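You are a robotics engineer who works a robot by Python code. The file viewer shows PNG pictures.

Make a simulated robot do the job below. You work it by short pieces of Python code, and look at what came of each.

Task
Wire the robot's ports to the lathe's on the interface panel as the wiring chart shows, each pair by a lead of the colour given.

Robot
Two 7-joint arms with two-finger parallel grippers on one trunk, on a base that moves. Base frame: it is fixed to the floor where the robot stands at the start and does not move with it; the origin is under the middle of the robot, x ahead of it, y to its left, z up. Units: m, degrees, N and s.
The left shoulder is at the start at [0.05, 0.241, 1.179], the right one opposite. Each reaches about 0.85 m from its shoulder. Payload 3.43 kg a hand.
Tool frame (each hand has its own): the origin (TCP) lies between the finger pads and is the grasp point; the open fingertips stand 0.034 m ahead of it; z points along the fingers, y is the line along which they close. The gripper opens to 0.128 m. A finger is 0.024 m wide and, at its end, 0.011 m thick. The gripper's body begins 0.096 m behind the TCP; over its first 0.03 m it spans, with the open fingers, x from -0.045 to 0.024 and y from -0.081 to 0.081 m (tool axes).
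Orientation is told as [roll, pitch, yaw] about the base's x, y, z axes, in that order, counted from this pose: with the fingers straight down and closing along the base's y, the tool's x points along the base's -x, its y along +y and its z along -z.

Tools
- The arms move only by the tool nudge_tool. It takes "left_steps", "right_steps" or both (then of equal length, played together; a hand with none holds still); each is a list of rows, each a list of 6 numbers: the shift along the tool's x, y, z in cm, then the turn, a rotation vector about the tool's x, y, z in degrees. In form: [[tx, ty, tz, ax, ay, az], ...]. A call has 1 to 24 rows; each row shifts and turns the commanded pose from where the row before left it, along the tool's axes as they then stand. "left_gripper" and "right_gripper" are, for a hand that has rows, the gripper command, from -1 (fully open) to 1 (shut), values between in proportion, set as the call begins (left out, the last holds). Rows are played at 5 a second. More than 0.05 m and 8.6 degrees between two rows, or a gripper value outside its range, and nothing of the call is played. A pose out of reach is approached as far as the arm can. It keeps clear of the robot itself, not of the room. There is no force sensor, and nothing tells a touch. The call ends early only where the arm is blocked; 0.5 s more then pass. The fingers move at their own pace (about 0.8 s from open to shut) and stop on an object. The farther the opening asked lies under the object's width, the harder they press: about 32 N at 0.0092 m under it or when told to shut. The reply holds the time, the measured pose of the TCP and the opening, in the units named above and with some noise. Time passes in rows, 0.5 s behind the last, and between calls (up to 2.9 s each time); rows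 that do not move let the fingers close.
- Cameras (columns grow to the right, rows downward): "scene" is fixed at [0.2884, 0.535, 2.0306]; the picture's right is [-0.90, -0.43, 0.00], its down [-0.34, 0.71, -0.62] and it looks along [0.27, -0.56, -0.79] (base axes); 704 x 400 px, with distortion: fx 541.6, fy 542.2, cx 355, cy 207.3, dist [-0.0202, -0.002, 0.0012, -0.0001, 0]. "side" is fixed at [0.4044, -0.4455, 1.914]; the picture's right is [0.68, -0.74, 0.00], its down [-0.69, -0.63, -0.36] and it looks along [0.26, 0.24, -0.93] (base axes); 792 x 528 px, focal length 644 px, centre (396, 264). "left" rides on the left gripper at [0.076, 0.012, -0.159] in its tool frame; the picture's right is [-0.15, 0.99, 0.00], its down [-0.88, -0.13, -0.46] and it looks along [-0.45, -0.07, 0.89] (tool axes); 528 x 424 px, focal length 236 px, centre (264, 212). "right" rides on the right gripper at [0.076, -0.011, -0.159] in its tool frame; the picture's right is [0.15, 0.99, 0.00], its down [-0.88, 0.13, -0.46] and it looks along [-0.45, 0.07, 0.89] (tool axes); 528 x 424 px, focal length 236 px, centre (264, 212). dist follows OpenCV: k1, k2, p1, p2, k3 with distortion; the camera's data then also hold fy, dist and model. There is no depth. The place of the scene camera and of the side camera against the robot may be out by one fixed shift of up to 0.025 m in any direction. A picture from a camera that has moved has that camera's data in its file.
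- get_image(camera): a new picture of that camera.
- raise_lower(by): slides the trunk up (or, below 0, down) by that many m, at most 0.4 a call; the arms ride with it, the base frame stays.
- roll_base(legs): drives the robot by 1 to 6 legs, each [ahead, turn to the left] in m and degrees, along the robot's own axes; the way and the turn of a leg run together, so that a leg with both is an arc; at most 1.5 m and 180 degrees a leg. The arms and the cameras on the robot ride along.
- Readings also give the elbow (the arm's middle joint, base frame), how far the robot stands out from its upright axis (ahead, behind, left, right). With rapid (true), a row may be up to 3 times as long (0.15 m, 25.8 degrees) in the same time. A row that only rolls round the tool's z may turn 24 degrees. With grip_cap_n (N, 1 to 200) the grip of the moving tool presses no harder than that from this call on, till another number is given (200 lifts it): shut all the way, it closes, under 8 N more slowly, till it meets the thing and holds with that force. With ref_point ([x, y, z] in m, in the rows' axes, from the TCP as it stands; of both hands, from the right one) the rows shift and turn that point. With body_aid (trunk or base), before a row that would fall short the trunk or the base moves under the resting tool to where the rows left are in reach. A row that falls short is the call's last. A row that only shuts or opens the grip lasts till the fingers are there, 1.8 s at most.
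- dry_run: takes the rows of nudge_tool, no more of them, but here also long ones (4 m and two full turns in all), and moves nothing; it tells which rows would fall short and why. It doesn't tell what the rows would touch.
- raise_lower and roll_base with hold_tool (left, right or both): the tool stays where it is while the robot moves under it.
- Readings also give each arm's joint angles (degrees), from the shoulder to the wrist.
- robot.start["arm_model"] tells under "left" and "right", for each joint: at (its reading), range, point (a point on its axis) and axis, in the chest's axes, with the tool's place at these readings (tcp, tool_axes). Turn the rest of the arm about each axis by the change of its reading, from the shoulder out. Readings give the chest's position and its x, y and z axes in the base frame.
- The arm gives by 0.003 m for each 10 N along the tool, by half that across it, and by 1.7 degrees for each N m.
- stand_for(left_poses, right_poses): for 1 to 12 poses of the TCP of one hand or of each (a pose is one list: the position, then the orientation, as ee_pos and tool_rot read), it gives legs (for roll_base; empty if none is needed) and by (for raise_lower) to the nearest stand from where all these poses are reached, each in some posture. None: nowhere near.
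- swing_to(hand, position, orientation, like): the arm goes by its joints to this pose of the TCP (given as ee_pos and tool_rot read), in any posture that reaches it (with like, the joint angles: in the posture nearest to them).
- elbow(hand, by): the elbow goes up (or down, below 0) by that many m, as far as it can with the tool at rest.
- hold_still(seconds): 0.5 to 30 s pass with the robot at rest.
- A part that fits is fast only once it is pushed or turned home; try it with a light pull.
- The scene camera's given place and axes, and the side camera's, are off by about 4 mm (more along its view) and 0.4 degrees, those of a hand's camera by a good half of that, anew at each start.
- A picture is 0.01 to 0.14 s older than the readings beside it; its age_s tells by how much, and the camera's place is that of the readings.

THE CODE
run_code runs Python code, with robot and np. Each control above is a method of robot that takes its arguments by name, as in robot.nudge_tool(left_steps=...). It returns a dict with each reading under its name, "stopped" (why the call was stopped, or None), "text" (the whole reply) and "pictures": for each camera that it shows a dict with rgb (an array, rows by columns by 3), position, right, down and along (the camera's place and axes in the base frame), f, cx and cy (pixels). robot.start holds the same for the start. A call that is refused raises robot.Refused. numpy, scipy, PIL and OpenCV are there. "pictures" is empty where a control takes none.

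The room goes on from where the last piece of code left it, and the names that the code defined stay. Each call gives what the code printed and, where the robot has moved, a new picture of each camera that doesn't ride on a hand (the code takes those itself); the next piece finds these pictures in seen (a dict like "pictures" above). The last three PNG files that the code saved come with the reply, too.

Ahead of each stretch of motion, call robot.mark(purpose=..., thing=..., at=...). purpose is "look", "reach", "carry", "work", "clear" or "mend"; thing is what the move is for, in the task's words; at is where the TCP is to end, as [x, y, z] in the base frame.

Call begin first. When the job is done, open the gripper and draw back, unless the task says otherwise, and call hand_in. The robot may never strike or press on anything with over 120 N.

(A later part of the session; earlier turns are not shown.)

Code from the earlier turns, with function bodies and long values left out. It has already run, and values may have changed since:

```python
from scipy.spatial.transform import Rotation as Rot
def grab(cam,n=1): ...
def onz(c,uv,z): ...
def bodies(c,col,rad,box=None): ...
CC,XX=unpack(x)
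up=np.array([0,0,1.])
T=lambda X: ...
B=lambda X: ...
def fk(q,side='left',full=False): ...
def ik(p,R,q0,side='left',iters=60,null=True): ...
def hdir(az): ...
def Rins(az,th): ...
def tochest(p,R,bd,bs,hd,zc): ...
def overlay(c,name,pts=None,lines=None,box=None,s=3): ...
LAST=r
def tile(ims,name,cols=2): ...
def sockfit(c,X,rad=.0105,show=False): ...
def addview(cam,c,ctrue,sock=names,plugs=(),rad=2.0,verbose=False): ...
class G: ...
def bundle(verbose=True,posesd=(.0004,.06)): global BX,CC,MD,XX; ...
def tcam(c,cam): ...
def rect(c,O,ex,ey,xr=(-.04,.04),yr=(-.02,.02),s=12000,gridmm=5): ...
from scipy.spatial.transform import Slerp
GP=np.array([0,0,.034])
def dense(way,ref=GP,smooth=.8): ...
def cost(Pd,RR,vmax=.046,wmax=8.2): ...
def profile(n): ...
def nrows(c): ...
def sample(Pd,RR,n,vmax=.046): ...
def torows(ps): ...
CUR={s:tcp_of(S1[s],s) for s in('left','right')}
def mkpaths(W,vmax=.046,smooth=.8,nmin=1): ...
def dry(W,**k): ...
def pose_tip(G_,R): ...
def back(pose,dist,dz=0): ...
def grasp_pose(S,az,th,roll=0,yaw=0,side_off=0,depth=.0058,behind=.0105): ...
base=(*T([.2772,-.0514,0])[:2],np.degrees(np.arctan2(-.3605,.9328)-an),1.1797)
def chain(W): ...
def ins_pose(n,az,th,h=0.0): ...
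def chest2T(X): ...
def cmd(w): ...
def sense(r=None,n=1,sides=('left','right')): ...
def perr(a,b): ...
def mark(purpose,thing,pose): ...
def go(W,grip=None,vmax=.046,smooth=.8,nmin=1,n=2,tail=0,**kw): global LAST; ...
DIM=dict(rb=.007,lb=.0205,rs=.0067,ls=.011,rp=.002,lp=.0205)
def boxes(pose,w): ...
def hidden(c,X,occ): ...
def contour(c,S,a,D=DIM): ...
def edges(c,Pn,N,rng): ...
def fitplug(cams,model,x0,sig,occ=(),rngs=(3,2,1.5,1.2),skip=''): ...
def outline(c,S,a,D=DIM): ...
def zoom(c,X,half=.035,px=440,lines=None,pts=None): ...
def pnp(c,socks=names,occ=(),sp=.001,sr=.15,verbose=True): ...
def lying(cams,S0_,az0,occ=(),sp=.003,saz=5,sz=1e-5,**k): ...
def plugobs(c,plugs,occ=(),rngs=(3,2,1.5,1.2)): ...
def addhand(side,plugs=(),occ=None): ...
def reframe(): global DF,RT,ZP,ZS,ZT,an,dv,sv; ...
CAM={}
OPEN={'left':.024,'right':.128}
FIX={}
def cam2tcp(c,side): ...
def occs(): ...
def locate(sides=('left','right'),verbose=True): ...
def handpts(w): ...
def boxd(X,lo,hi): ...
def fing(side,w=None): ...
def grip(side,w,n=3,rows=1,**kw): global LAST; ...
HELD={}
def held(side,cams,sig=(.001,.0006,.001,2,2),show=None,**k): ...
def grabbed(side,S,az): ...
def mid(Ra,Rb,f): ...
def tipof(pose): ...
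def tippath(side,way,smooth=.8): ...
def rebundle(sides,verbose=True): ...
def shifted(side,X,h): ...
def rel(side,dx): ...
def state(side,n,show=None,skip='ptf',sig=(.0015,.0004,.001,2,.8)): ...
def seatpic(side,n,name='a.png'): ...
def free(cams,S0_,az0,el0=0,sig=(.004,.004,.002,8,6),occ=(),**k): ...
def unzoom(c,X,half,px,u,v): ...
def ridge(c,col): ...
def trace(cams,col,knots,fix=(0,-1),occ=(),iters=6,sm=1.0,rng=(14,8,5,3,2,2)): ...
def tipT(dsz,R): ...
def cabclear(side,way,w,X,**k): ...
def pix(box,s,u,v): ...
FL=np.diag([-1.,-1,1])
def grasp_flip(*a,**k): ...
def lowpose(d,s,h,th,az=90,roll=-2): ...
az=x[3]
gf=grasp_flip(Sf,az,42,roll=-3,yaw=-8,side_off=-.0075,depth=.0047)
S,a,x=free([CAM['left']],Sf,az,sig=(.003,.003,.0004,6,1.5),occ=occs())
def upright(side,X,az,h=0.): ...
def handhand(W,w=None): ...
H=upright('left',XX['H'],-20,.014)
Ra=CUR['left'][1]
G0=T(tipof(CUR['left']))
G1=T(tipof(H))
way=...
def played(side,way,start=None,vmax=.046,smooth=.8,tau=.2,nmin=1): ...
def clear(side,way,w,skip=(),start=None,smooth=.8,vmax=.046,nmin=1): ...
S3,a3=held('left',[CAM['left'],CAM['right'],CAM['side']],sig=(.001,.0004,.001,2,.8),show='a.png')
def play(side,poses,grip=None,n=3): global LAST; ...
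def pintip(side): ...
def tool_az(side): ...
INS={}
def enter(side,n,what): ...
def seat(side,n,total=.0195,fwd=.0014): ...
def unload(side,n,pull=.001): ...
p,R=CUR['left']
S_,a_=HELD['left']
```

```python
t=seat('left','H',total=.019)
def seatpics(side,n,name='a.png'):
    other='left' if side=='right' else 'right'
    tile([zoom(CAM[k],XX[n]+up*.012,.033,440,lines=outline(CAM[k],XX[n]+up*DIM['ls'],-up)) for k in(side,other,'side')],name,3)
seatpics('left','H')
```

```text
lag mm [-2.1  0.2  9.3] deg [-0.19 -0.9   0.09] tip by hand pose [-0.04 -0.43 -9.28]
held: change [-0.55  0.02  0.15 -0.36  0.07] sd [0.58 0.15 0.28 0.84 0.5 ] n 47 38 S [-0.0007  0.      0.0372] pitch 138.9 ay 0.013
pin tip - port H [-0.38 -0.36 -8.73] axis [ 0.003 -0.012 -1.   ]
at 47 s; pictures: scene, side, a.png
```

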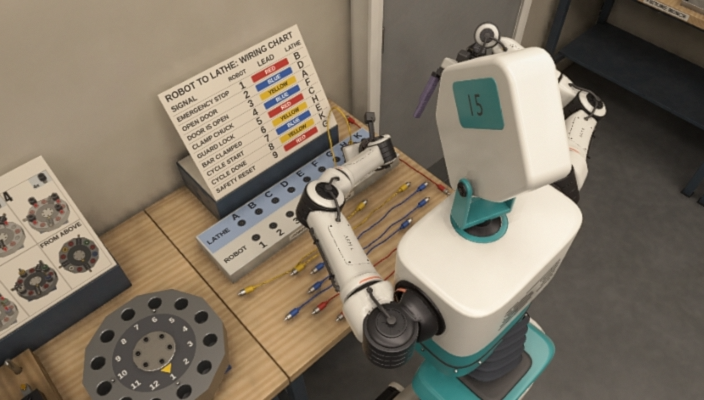

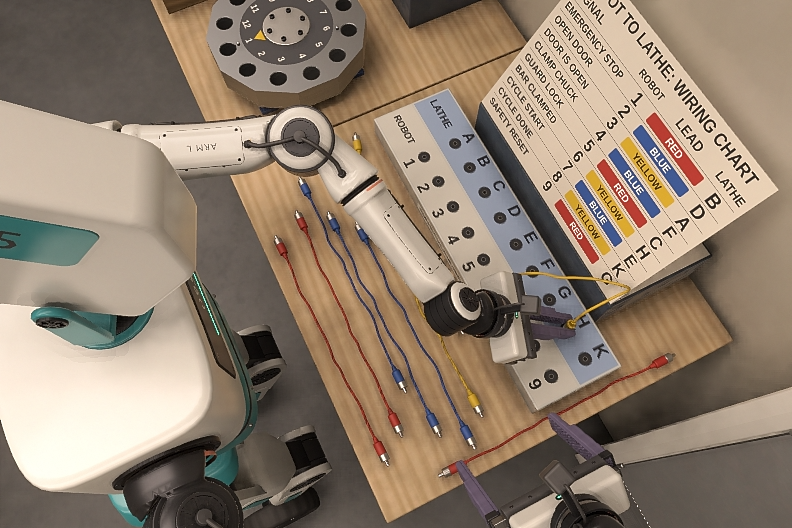

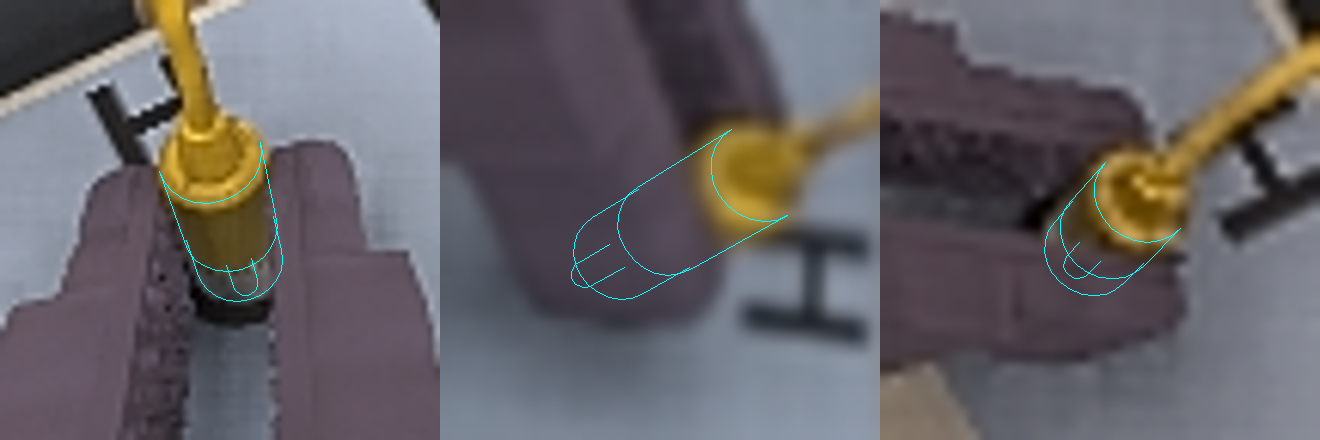

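```python
t=unload('left','H')
def findplug(cam,col,near,az,rad,occ=(),maxd=.05):
    c=CAM[cam]; b=bodies(c,col,rad); X=np.array([onz(c,q[:2],ZP) for q in b]); e=np.linalg.norm(X-near,axis=1); i=e.argmin(); print('blob',T(X[i]),round(e[i],3))
    return X[i]+hdir(az)*.0108
Sg=findplug('right','y',B([.757,-.04,ZP]),-90,2.2)
S,a,x=free([CAM['right']],Sg,-85,sig=(.003,.003,.0003,8,1),occ=occs())
CAM['scene']=tcam(grab('scene',3),'scene')
S2,a2,x2=free([CAM['scene']],findplug('scene','y',B([.753,.35,ZP]),80,1.9),80,sig=(.003,.003,.0003,8,1))
tile([zoom(CAM['right'],S,.06,660,lines=outline(CAM['right'],S,a)),zoom(CAM['scene'],S2,.08,660,lines=outline(CAM['scene'],S2,a2))],'a.png')
for uv in[(262,110),(320,104),(365,70),(300,108)]: print(T(onz(CAM['side'],uv,ZT+.01)),T(onz(CAM['side'],uv,ZT+.05)))
```

```text
after pull: lag mm [-0.1 -0.3 -0.9] deg [-0.21  0.   -0.03]
held: change [-0.27 -0.07  0.24  0.08  0.11] sd [0.56 0.13 0.28 0.85 0.48] n 45 39 S [-0.0006 -0.      0.0368] pitch 138.8 ay 0.015
pin tip - port H [-0.6  -0.35 -8.37] axis [-0.012 -0.015 -1.   ]
blob [ 0.7519 -0.0305  0.8462] 0.011
plug [  0.7533  -0.0466   0.8461 -83.7984   0.1136] n 8 8 sd [0.0006 0.0012 0.0003 2.9794 0.9981]
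blob [0.7491 0.3415 0.8462] 0.009
plug [ 0.753   0.355   0.8462 74.7138 -0.2745] n 44 42 sd [0.0005 0.0004 0.0003 1.6166 0.9814]
[0.6178 0.4981 0.8492] [0.6147 0.4693 0.8892]
[0.7242 0.4608 0.8492] [0.7171 0.4334 0.8892]
[0.8367 0.4942 0.8492] [0.8253 0.4656 0.8892]
[0.6856 0.4696 0.8492] [0.68   0.4419 0.8892]
at 48 s; pictures: scene, side, a.png
```

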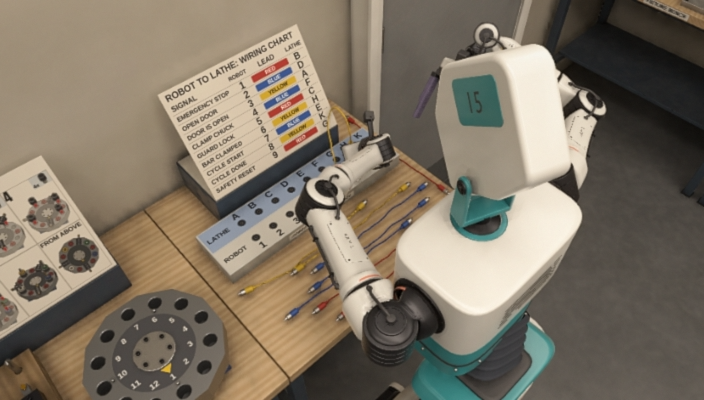

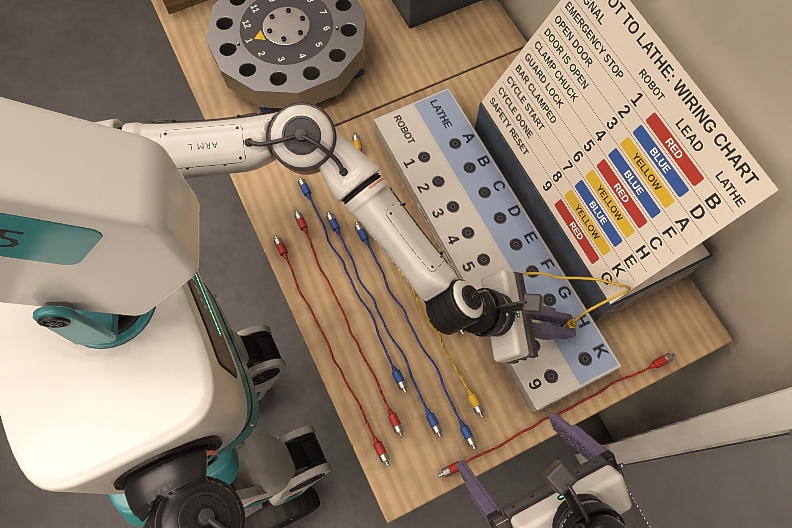

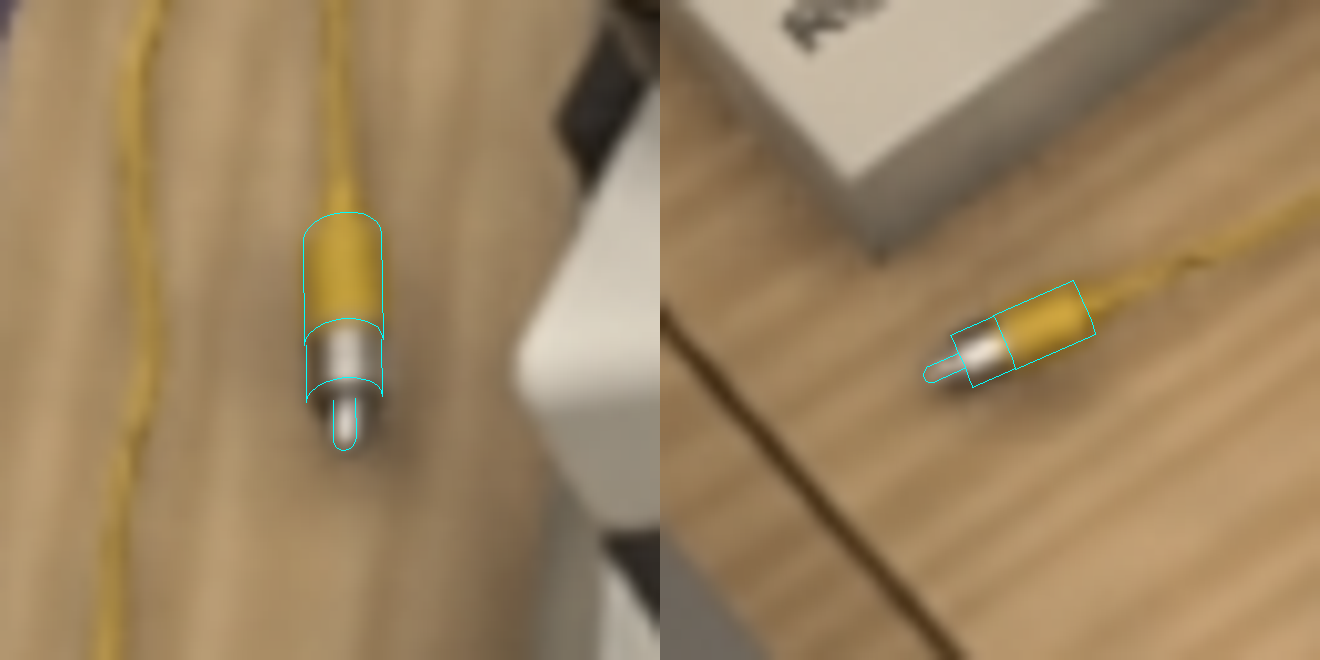

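```python
def release(side,n,lead,w=.026):
    mark('clear',{'Y':'yellow','B':'blue','R':'red'}[lead[0]]+' lead',back(CUR[side],.05)); grip(side,w,n=1); locate(verbose=False); FIX[n]=lead; HELD.pop(side)
def look(n=3):
    for k in('side','scene'): CAM[k]=tcam(grab(k,n),k)
def safe(W,ws=None,grip=None,**k):
    for s,w in W.items(): clear(s,w,(ws or OPEN)[s],**{a:b for a,b in k.items() if a in('vmax','smooth','skip')})
    handhand(W); r=dry(W,**{a:b for a,b in k.items() if a in('vmax','smooth')}); return 'every row' in r['text']
Y2R=S.copy(); azR=x[3]
release('left','H','Y1')
g=grasp_pose(Y2R,azR,45); pre=back(g,.02,.025); Ra=CUR['left'][1]
way=[back(CUR['left'],.05,.005),tipT([.80,-.105,.955],mid(Ra,g[1],.25)),tipT([.755,-.05,.935],mid(Ra,g[1],.75)),pre]
if safe({'left':way}):
    mark('reach','yellow lead',g); go({'left':way},n=3); locate(); look(); print('vis err',perr(CUR['left'],pre))
    S,a,x=free([CAM['left']],Y2R,azR,sig=(.003,.003,.0001,5,.5),occ=occs())
    overlay(CAM['left'],'a.png',None,outline(CAM['left'],S,a),(100,40,440,290),4)
    tile([zoom(CAM[k],XX[n]+up*.015,.04,440,lines=outline(CAM[k],XX[n]+up*DIM['ls'],-up)) for n in 'H6' for k in('right','side','scene')],'b.png',3)
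```

```text
t 48.7 open 0.0254 None
clear mm {'panel': (6.9, 0.0, 'finger'), 'plugH': (4.3, 0.2, 'finger')}
hand to hand 75
rows 11 every row is in reach
left rows 11 t 51.1 err mm [-0.6 -1.1 -0.8] deg [ 0.31 -0.13  0.2 ] open 0.0254 q [ 116.    8. -146.   96. -142.  -17.   67.]
["left joints allow a turn about the tool's z of: [250.0, -110.0]"]
pnp 5789EFGK shift [1.28 0.61 0.63] [-0.04 -0.04 -0.12] rms 0.28
pnp 45789DEFGK shift [0.24 0.69 0.52] [ 0.09 -0.03  0.01] rms 0.29
vis err (array([ 0.7172, -0.6547, -0.1006]), array([ 0.2614, -0.1713,  0.0821]))
plug [  0.754   -0.0475   0.8461 -82.934   -0.1102] n 44 37 sd [0.0001 0.0002 0.0001 0.4675 0.4842]
at 51 s; pictures: scene, side, a.png, b.png
```

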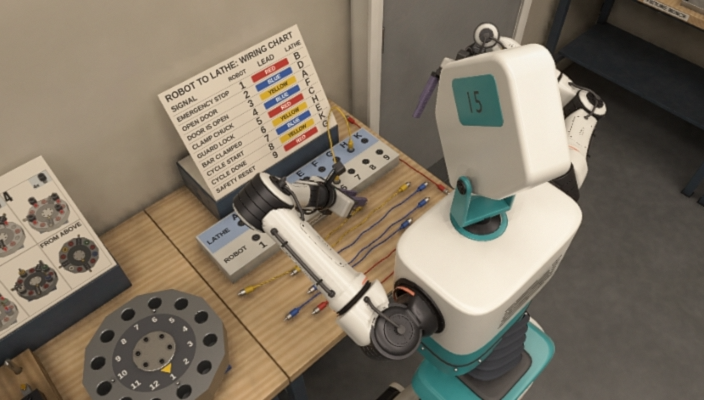

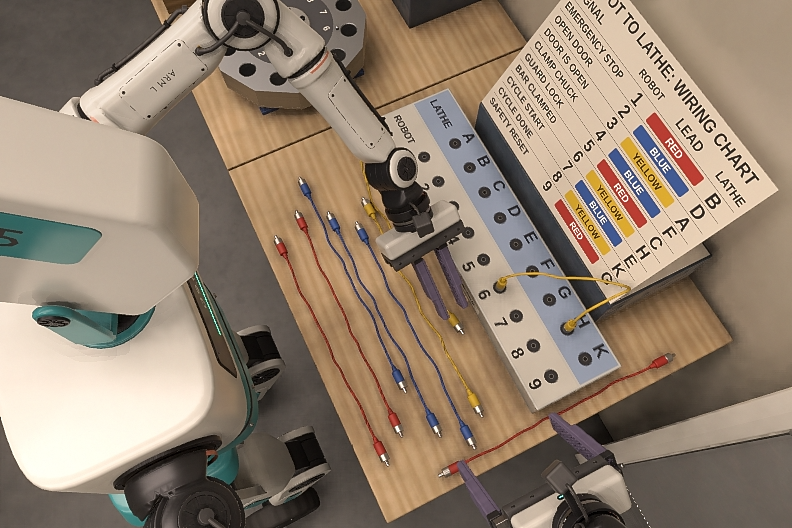

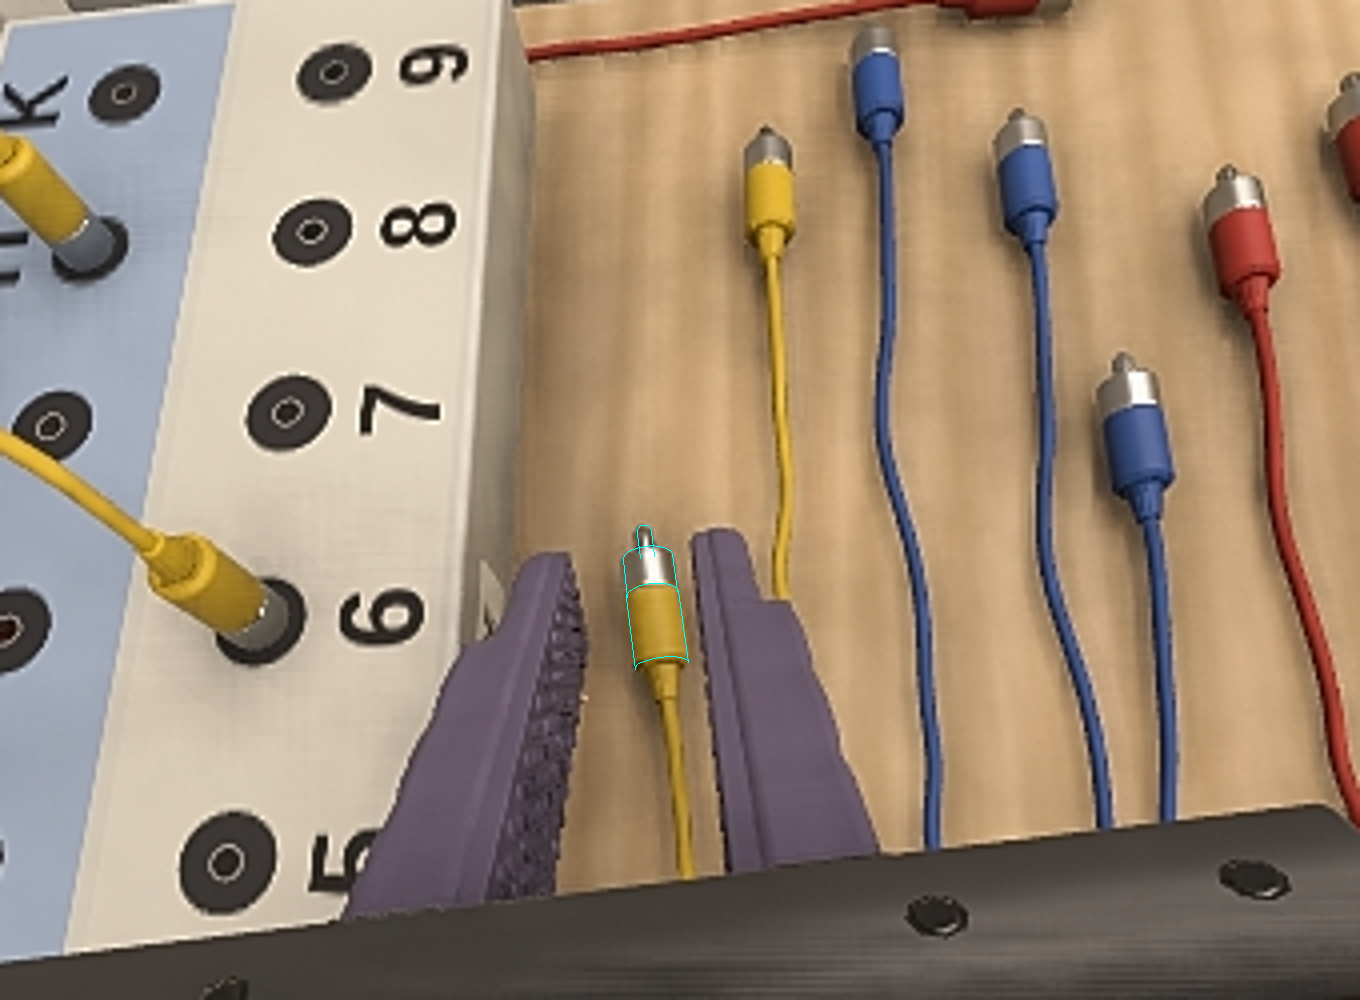

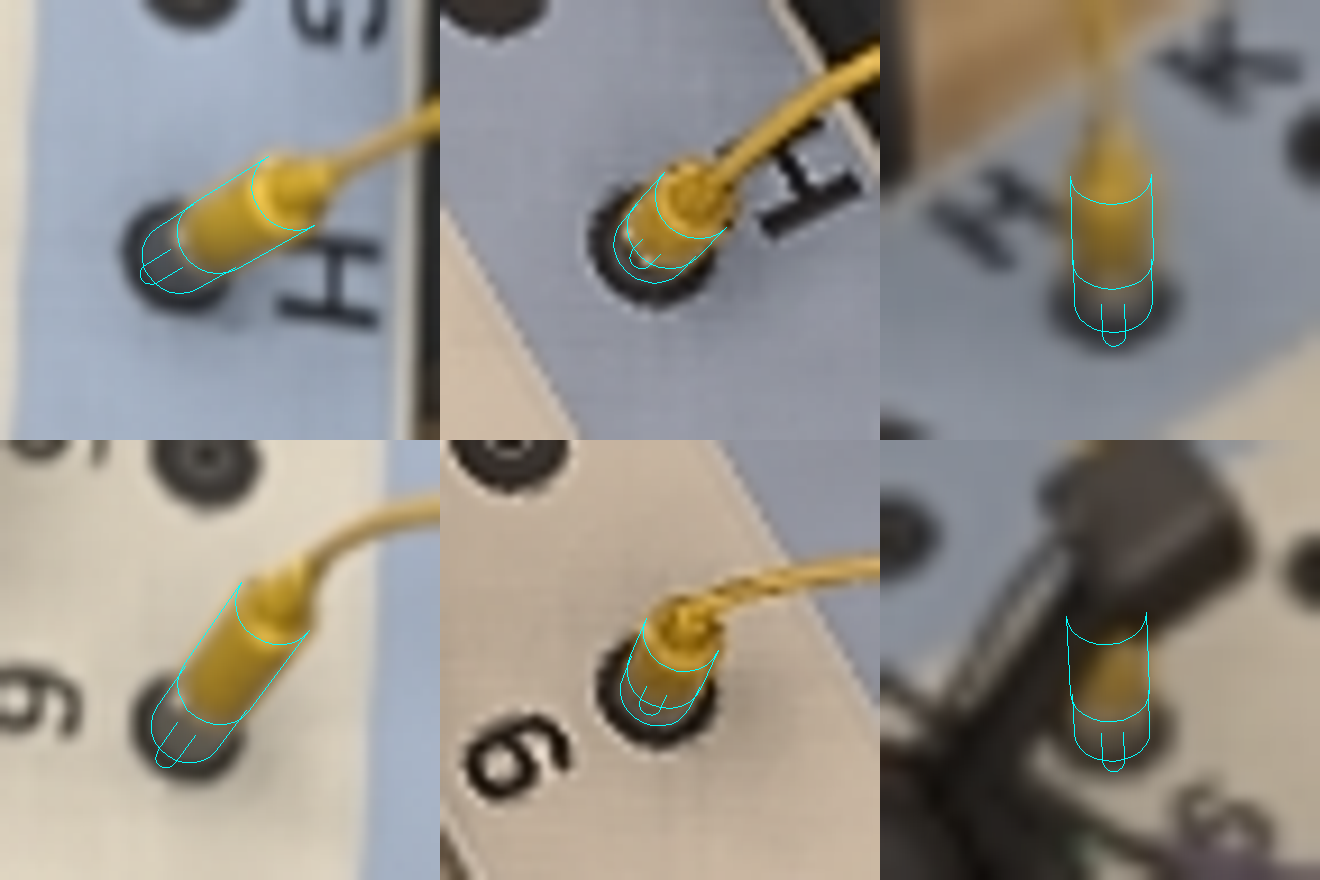

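```python
Y2R=S.copy(); azR=x[3]; g=grasp_pose(Y2R,azR,45,depth=.0054)
def carryway(side,start,n,az,via=(),h=.013,lift=(0,0,.035)):
    H=upright(side,XX[n],az,h); Ra=start[1]; G0=T(tipof(start)); G1=T(tipof(H))
    pts=[G0+lift]+[np.array(v) for v in via]+[G1+np.r_[-.012*T(hdir(az))[:2],.028]]
    u=np.r_[0,np.cumsum([np.linalg.norm(b-a)+.03 for a,b in zip(pts[:-1],pts[1:])])]; u=.03+.92*u/u[-1]
    return [tipT(p,mid(Ra,H[1],f)) for p,f in zip(pts,u)]+[H]
HELD['left']=(g[1].T@(Y2R-g[0]),g[1].T@hdir(azR)); print(HELD)
for azi in(25,0,-20):
    w=carryway('left',g,'3',azi,[[.775,.05,.93]]); chain({'left':[g]+w+[back(w[-1],0,-.03)]})
HELD.pop('left'); print(LAST['left_elbow'],T(LAST['left_elbow']))
q=np.array(LAST['left_joint angles'])
for p in [g]+w:
    for null in(False,):
        q,e,m=ik(*tochest(*p,*base),q,'left',null=null); print(np.round(q),round(e,4))
```

```text
{'left': (array([-0.0003, -0.    ,  0.0376]), array([ 0.7071, -0.    ,  0.7071]))}
left hand would fall short: row 3, 4, 5, 6 (row 3: joint 3, 5 at its end (1 is at the shoulder); short by 0.078 m and 43.0 degrees; another posture of the arm reaches the last pose; with body_aid the robot looks for a place from which the rows are in reach)
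left hand would fall short: row 3, 4, 5, 6 (row 3: joint 3, 5 at its end (1 is at the shoulder); short by 0.076 m and 44.0 degrees; another posture of the arm reaches the last pose; with body_aid the robot looks for a place from which the rows are in reach)
left hand would fall short: row 3, 4, 5, 6 (row 3: joint 3, 5 at its end (1 is at the shoulder); short by 0.073 m and 45.0 degrees; another posture of the arm reaches the last pose; with body_aid the robot looks for a place from which the rows are in reach)
[0.6893, 0.08, 1.3032] [0.6129 0.3253 1.3032]
[ 108.    6. -144.   92. -142.  -14.   64.] 0.0
[ 116.    4. -146.   94. -143.  -16.   67.] 0.0
[ 140.   -5. -147.  106. -164.  -14.   46.] 0.1236
[ 132.   20. -147.  119. -136.   30.  -65.] 0.0008
[ 124.   20. -146.  117. -148.   35.  -65.] 0.0
at 51 s; pictures: scene, side
```

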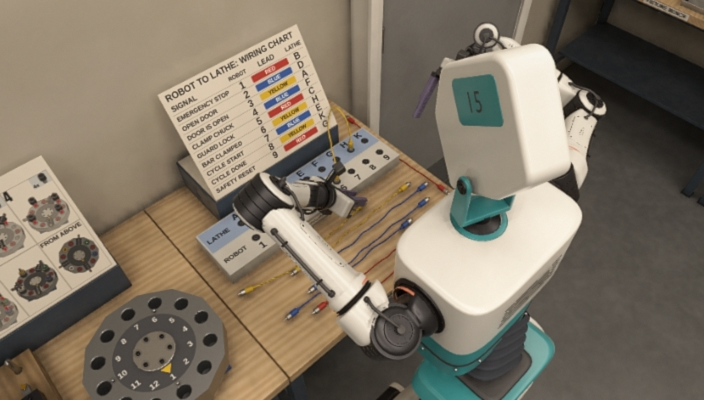

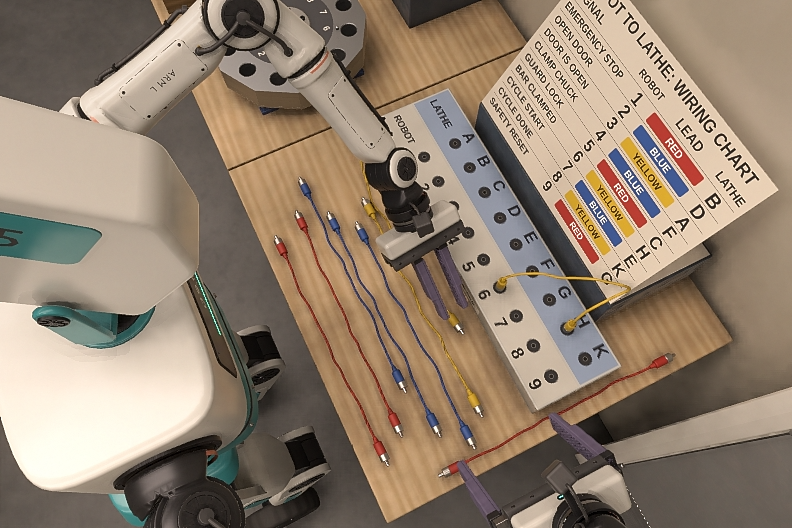

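```python
def swivel(side,pose,q0,step,n):
    p,R=tochest(*pose,*base); q=np.array(q0,float); out=[]; prev=None
    for i in range(n):
        P_,RR,pts,axs=fk(q,side,True); J=np.r_[np.cross(axs,P_-pts).T,axs.T*.2]; v=np.linalg.svd(J)[2][-1]
        if prev is None:
            dz=fk(q+v,side,True)[2][3][2]-pts[3][2]; v=v*np.sign(dz*step)
        elif v@prev<0: v=-v
        prev=v; q=q+v*abs(step)
        for k in range(3):
            P_,RR,pts,axs=fk(q,side,True); J=np.r_[np.cross(axs,P_-pts).T,axs.T*.2]; q=q+np.degrees(np.linalg.pinv(J)@np.r_[p-P_,Rot.from_matrix(R@RR.T).as_rotvec()*.2])
        out.append((q.copy(),chest2T(pts[3])))
    return out
qa=np.array(LAST['left_joint angles'])
for q,e in swivel('left',CUR['left'],qa,-6,36)[::4]: print(np.round(q),e)
def swingcheck(side,qa,qb,w=.026):
    H=handpts(w)[0]; Rb=np.array([hdir(base[2]),hdir(base[2]+90),up]).T; o=B([base[0],base[1],base[3]])
    for t in np.linspace(0,1,7):
        p,R=fk(qa+(qb-qa)*t,side); X=T(o+(p+H@R.T)@Rb.T); print('   tip',chest2T(p+R@GP),'lowest',round(X[:,2].min(),3),'max d',round(X[:,0].max(),3))
for seed in([70,25,-85,90,-80,42,-40],[95,20,-115,92,-60,20,-40]):
    qb,e,m=ik(*tochest(*CUR['left'],*base),seed,'left',null=False); print(np.round(qb),e); swingcheck('left',qa,qb)
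```

```text
[ 115.    9. -145.   96. -147.  -16.   71.] [0.6124 0.3293 1.296 ]
[ 113.   12. -141.   96. -165.  -15.   85.] [0.6148 0.3459 1.2832]
[ 110.   15. -137.   96. -183.  -14.  100.] [0.6162 0.3594 1.2708]
[ 107.   17. -133.   96. -200.  -15.  115.] [0.617  0.3722 1.2569]
[ 104.   20. -127.   96. -218.  -17.  130.] [0.6172 0.3858 1.2392]
[  99.   23. -120.   96. -235.  -22.  142.] [0.616  0.4014 1.2134]
[  90.   27. -109.   96. -251.  -29.  151.] [0.6117 0.4168 1.1754]
[  80.   29.  -95.   96. -263.  -39.  155.] [0.6029 0.4258 1.1281]
[  68.   28.  -80.   96. -273.  -49.  156.] [0.5897 0.4235 1.0777]
[ 76.  29. -89.  96. -87.  43. -24.] 1.0980604112782161e-16
   tip [ 0.7508 -0.0322  0.8875] lowest 0.879 max d 0.82
   tip [ 0.7667 -0.068   0.8989] lowest 0.888 max d 0.822
   tip [ 0.782  -0.0822  0.9049] lowest 0.892 max d 0.825
   tip [ 0.7911 -0.0803  0.9032] lowest 0.891 max d 0.829
   tip [ 0.7895 -0.0681  0.8961] lowest 0.884 max d 0.83
   tip [ 0.776  -0.0507  0.8889] lowest 0.879 max d 0.828
   tip [ 0.7524 -0.0307  0.8874] lowest 0.879 max d 0.821
[  97.   24. -118.   96.  -58.   23.  -36.] 2.312331358775991e-16
   tip [ 0.7508 -0.0322  0.8875] lowest 0.879 max d 0.82
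   tip [ 0.7766 -0.0473  0.8999] lowest 0.889 max d 0.83
   tip [ 0.7966 -0.0485  0.9035] lowest 0.891 max d 0.839
   tip [ 0.8055 -0.042   0.8989] lowest 0.886 max d 0.843
   tip [ 0.8004 -0.0341  0.8904] lowest 0.879 max d 0.841
   tip [ 0.7815 -0.0295  0.8843] lowest 0.874 max d 0.834
   tip [ 0.7524 -0.0307  0.8874] lowest 0.879 max d 0.821
at 51 s; pictures: none, as the robot has not moved
```

```python
def RBASE(): return np.array([hdir(base[2]),hdir(base[2]+90),up]).T
def jointturn(side,qa,qb,Ra,Rb,fs):
    out=[]; E0=Rot.from_matrix(Ra@(RBASE()@fk(qa,side)[1]).T).as_rotvec(); E1=Rot.from_matrix(Rb@(RBASE()@fk(qb,side)[1]).T).as_rotvec()
    for f in fs: out.append(Rot.from_rotvec(E0*(1-f)+E1*f).as_matrix()@RBASE()@fk(qa+(qb-qa)*f,side)[1])
    return out
def carry_j(side,start,qa,seed,n,az,via,h=.013,lift=(0,0,.035),k=7):
    H=upright(side,XX[n],az,h); qb,e,m=ik(*tochest(*H,*base),seed,side,null=False); print('target joints',np.round(qb),round(e,4))
    G0=T(tipof(start)); G1=T(tipof(H)); pts=np.array([G0+lift]+[np.array(v) for v in via]+[G1+np.r_[-.012*T(hdir(az))[:2],.028]])
    u=np.r_[0,np.cumsum(np.linalg.norm(np.diff(pts,axis=0),axis=1))]; u/=u[-1]; fs=np.linspace(0,1,k)
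    Rs=jointturn(side,qa,qb,start[1],H[1],.02+.94*fs)
    return [tipT([np.interp(f,u,pts[:,i]) for i in range(3)],R) for f,R in zip(fs,Rs)]+[H]
HELD['left']=(g[1].T@(Y2R-g[0]),g[1].T@hdir(azR))
qg=ik(*tochest(*g,*base),qa,'left',null=False)[0]
for azi in(15,0):
    w=carry_j('left',g,qg,[115,22,-135,112,-135,42,-80],'3',azi,[[.755,.0,.925],[.785,.09,.945]])
    for p in w: print(T(tipof(p)),T(p[1][:,2]),T(p[1]@HELD['left'][1]))
    PS=mkpaths({'left':[g]+w}); print(len(PS['left'])); r=dry({'left':[g]+w+[back(w[-1],0,-.03)]}); clear('left',w,.014,start=g)
HELD.pop('left')
```

```text
target joints [ 111.   10. -126.  107. -123.   72.  -57.] 0.0
[ 0.7537 -0.0451  0.8839] [ 0.1088 -0.6944 -0.7114] [ 0.1135 -0.9935 -0.0069]
[ 0.7545 -0.0181  0.9085] [ 0.2701 -0.6164 -0.7397] [ 0.0465 -0.9926 -0.1118]
[0.7588 0.0113 0.9275] [ 0.4096 -0.5056 -0.7594] [ 0.005  -0.9565 -0.2917]
[0.7701 0.0453 0.9351] [ 0.5222 -0.3676 -0.7696] [-0.0068 -0.858  -0.5136]
[0.7814 0.0793 0.9426] [ 0.6051 -0.2093 -0.7681] [ 0.001  -0.6781 -0.735 ]
[0.8023 0.1082 0.946 ] [ 0.6577 -0.0381 -0.7523] [ 0.0105 -0.4151 -0.9097]
[0.8275 0.1348 0.9474] [ 0.6813  0.1381 -0.7188] [ 0.005 -0.089 -0.996]
[0.8391 0.1379 0.9194] [ 0.683   0.183  -0.7071] [ 0.  0. -1.]
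19
rows 18 every row is in reach
clear mm {'table': (1.2, 0.0, 'finger')}
target joints [ 114.   18. -130.  115. -133.   61.  -65.] 0.0
[ 0.7537 -0.0451  0.8839] [ 0.1054 -0.6951 -0.7112] [ 0.1081 -0.9941 -0.0067]
[ 0.7545 -0.0178  0.9088] [ 0.2434 -0.629  -0.7384] [-0.0014 -0.9938 -0.1116]
[0.759  0.0121 0.9277] [ 0.3683 -0.5405 -0.7564] [-0.081  -0.9525 -0.2936]
[0.7705 0.0465 0.9353] [ 0.4774 -0.4331 -0.7645] [-0.1169 -0.8475 -0.5178]
[0.782  0.0809 0.943 ] [ 0.569  -0.3106 -0.7614] [-0.1094 -0.6642 -0.7395]
[0.8028 0.1106 0.946 ] [ 0.6421 -0.1769 -0.7459] [-0.0697 -0.4038 -0.9122]
[0.827  0.1386 0.9474] [ 0.6963 -0.0365 -0.7168] [-0.0146 -0.0862 -0.9962]
[0.839  0.1386 0.9194] [ 0.7071 -0.     -0.7071] [-0. -0. -1.]
19
rows 19 every row is in reach
clear mm {'table': (1.2, 0.0, 'finger')}
at 51 s; pictures: scene, side
```

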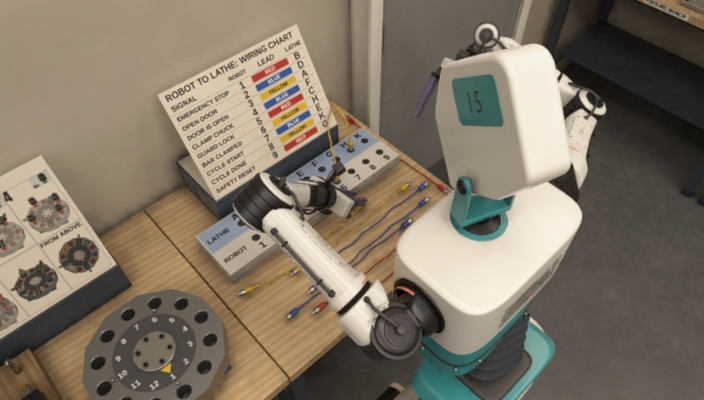

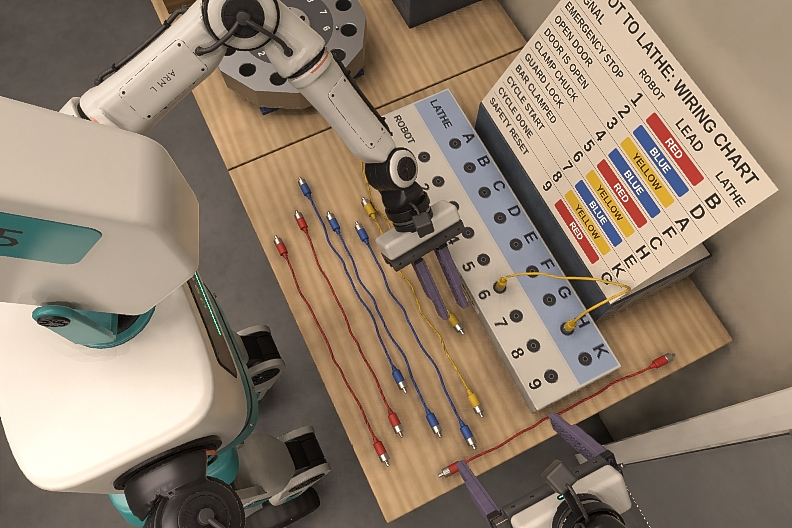

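```python
def take(side,g,S,az,what,el=0.,way=None):
    mark('reach',what,g); go({side:(way or [])+[g]},vmax=.014,smooth=.1,n=2); locate(verbose=False); e=perr(CUR[side],g); print('vis err',np.round(e[0],1),np.round(e[1],2))
    S1_,a1,x=free([CAM[side]],S,az,el,sig=(.002,.002,.0001,4,.3),occ=occs()); p,R=CUR[side]; loc=R.T@(S1_-p); low=T(p+R@np.array([-.0115 if (R.T@a1)[0]>0 else .0115,0,.034]))[2]
    print('plug in tool',loc,'depth mm',round((S1_[2]-low)*1e3,1))
    if abs(loc[1])>OPEN[side]/2-.005 or S1_[2]-low<.0035: print('NOT CLOSED'); zoom(CAM[side],S1_,.045,660,lines=outline(CAM[side],S1_,a1)+fing(side)).save('a.png'); return False
    grip(side,0); locate(verbose=False); p,R=CUR[side]; a=R.T@a1; C=R.T@(S1_-a1*.0105-p); C[1]=0; a[1]=0; a/=np.linalg.norm(a); HELD[side]=(C+a*.0105,a)
    held(side,[CAM[side]],sig=(.001,.0004,.0004,.7,.5)); return .0125<OPEN[side]<.0145
def hover(side,n,H,way,what,vmax=.04,pics=True,other=None):
    W={side:way}; W.update(other or {})
    if not safe(W,vmax=vmax): return False
    mark('carry',what,H); r=go(W,vmax=vmax,n=4); locate(); look(); print('vis err',np.round(perr(CUR[side],H)[0],1))
    o='left' if side=='right' else 'right'
    S3,a3=held(side,[CAM[side],CAM[o],CAM['side']],sig=(.001,.0004,.001,2.5,.8),show='a.png'); print('tip',np.round(T(S3+a3*DIM['lp']-XX[n])*1e3,2),'axis',np.round(T(a3),3))
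    if pics: overlay(CAM[side],'b.png',None,None,(60,20,480,290),2.6)
    return not r['stopped']
if take('left',g,Y2R,azR,'yellow lead'):
    w=carry_j('left',CUR['left'],np.array(LAST['left_joint angles']),[115,22,-135,112,-135,42,-80],'3',15,[[.755,.0,.925],[.785,.09,.945]])
    hover('left','3',w[-1],w,'yellow lead to robot port 3')
```

```text
left rows 4 t 52.3 err mm [-1.9  0.5 -0.3] deg [-0.    0.14 -0.19] open 0.0255 q [ 108.    6. -144.   92. -141.  -14.   64.]
["left joints allow a turn about the tool's z of: [250.0, -120.0]"]
vis err [-0.6  0.4  0.2] [-0.09  0.14 -0.22]
plug [  0.7543  -0.0478   0.8461 -83.7511  -0.0808] n 42 36 sd [0.0001 0.0001 0.0001 0.4376 0.2965]
plug in tool [ 0.0001 -0.001   0.0383] depth mm 5.2
t 53.1 open 0.0136 None
held: change [-0.47 -0.18  0.01 -0.18  0.01] sd [0.24 0.19 0.39 0.61 0.41] n 27 21 S [-0.0001 -0.0002  0.0382] pitch 45.5 ay 0.0
target joints [ 112.   10. -126.  107. -122.   72.  -57.] 0.0
clear mm {'table': (1.4, 0.0, 'finger'), 'panel': (13.0, 21.0, 'pin')}
hand to hand 247
rows 17 every row is in reach
left rows 17 t 57.1 err mm [-1.6 -1.8 -1.6] deg [ 0.2  -0.13  0.52] open 0.0136 q [ 116.    7. -130.  107. -119.   68.  -54.]
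["left joints allow a turn about the tool's z of: [120.0, -270.0]"]
pnp 12345ABDEF shift [-1.01  0.26 -0.1 ] [ 0.02  0.01 -0.04] rms 0.55
pnp 45789DEFGK shift [0.25 0.65 0.58] [ 0.09 -0.04  0.02] rms 0.25
vis err [-2.6 -1.6 -1.7]
held: change [-0.24 -0.14 -0.16  0.21 -0.06] sd [0.24 0.2  0.45 0.97 0.58] n 44 36 S [-0.0002 -0.0003  0.0379] pitch 45.3 ay -0.001
tip [-2.73 -1.46 11.64] axis [-0.001  0.002 -1.   ]
at 58 s; pictures: scene, side, a.png, b.png
```

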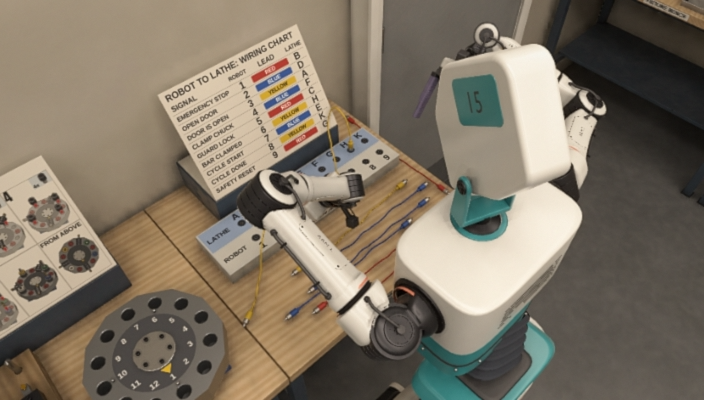

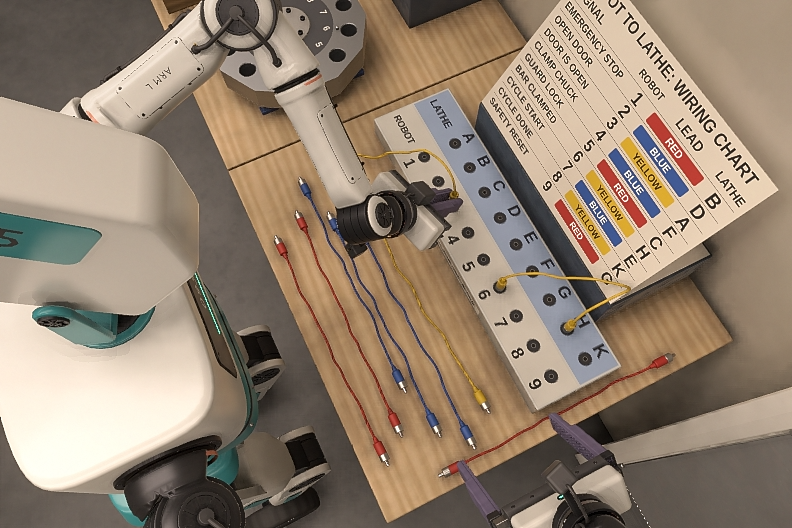

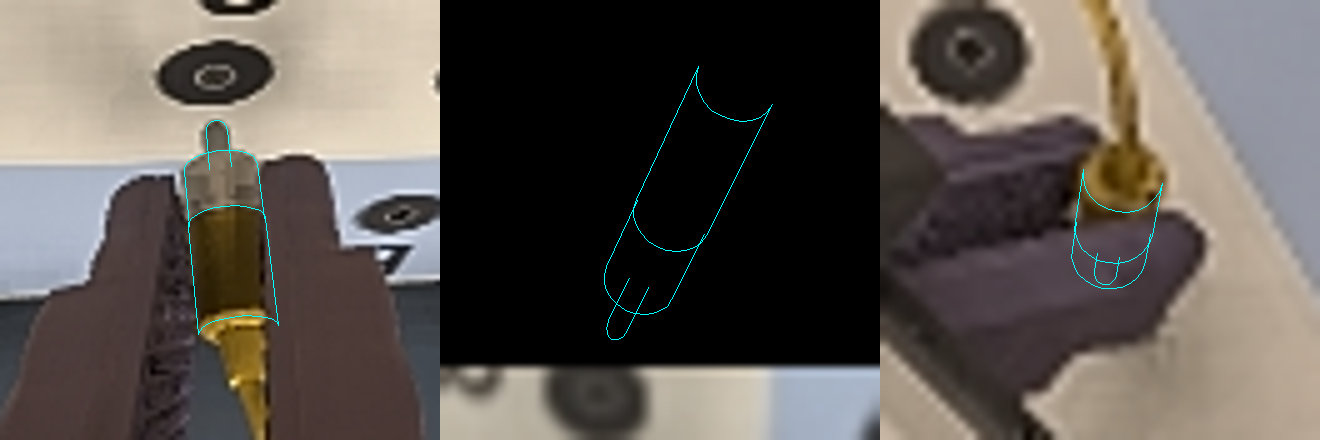

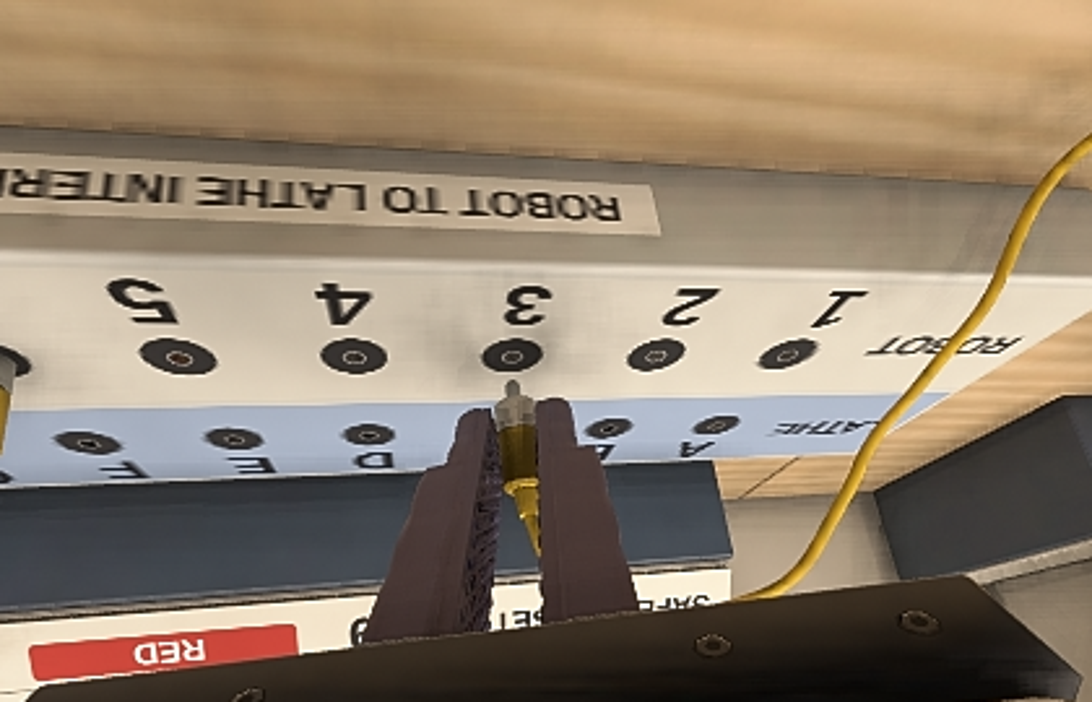

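```python
def plugin(side,n,what,total=.019):
    t=T(enter(side,n,what))*1e3; th=T(pintip(side)-XX[n])*1e3
    if th[2]>-1.3 or t[2]>-1.0 or np.hypot(*t[:2])>1.5: print('NOT ENTERED'); seatpics(side,n); return False
    t=T(seat(side,n,total))*1e3; th=T(pintip(side)-XX[n])*1e3; lag=perr(CUR[side],INS[side]['cmd'])[0][2]; seatpics(side,n)
    if th[2]>-8.7 or t[2]>-8.5 or lag<8.2: print('NOT SURE HOME'); return False
    t=T(unload(side,n))*1e3; seatpics(side,n); return t[2]<-8.3
ok=plugin('left','3','yellow lead into robot port 3'); print(ok)
look()
Sg=onz(CAM['scene'],(247.5,319),ZP); print(T(Sg))
S2,a2,x2=free([CAM['scene']],findplug('scene','y',Sg,115,1.9),115,sig=(.003,.003,.0003,10,1))
zoom(CAM['scene'],S2,.1,800,lines=outline(CAM['scene'],S2,a2)).save('b.png')
```

```text
lag mm [-0.3  0.1  1.8] deg [ 0.07 -0.21  0.05] tip by hand pose [-0.18  0.23 -2.09]
held: change [-0.09 -0.07 -0.24  0.52 -0.21] sd [0.21 0.21 0.37 1.38 0.64] n 33 28 S [-0.     -0.0004  0.0376] pitch 44.8 ay -0.005
pin tip - port 3 [-0.63 -0.09 -2.  ] axis [-0.005 -0.003 -1.   ]
lag mm [-1.8 -0.8  9. ] deg [ 0.26 -0.82  0.24] tip by hand pose [ 0.15 -0.07 -9.58]
held: change [-0.29  0.06 -0.07  0.57 -0.17] sd [0.22 0.19 0.33 0.97 0.56] n 30 28 S [-0.0003 -0.0003  0.0375] pitch 44.7 ay -0.004
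pin tip - port 3 [-0.21 -0.21 -9.3 ] axis [ 0.004  0.001 -1.   ]
after pull: lag mm [ 0.1 -0.  -0.9] deg [-0.03  0.05 -0.03]
held: change [ 0.05  0.01  0.06  0.13 -0.22] sd [0.21 0.19 0.32 0.97 0.55] n 30 27 S [-0.0002 -0.0003  0.0376] pitch 44.6 ay -0.008
pin tip - port 3 [-0.31 -0.29 -9.3 ] axis [-0.012 -0.009 -1.   ]
True
[0.6858 0.3957 0.8462]
blob [0.6953 0.3857 0.8462] 0.014
plug [  0.6865   0.3986   0.8461 123.7439  -0.2871] n 44 41 sd [0.0004 0.0004 0.0003 1.2436 0.9808]
at 61 s; pictures: scene, side, a.png, b.png
```

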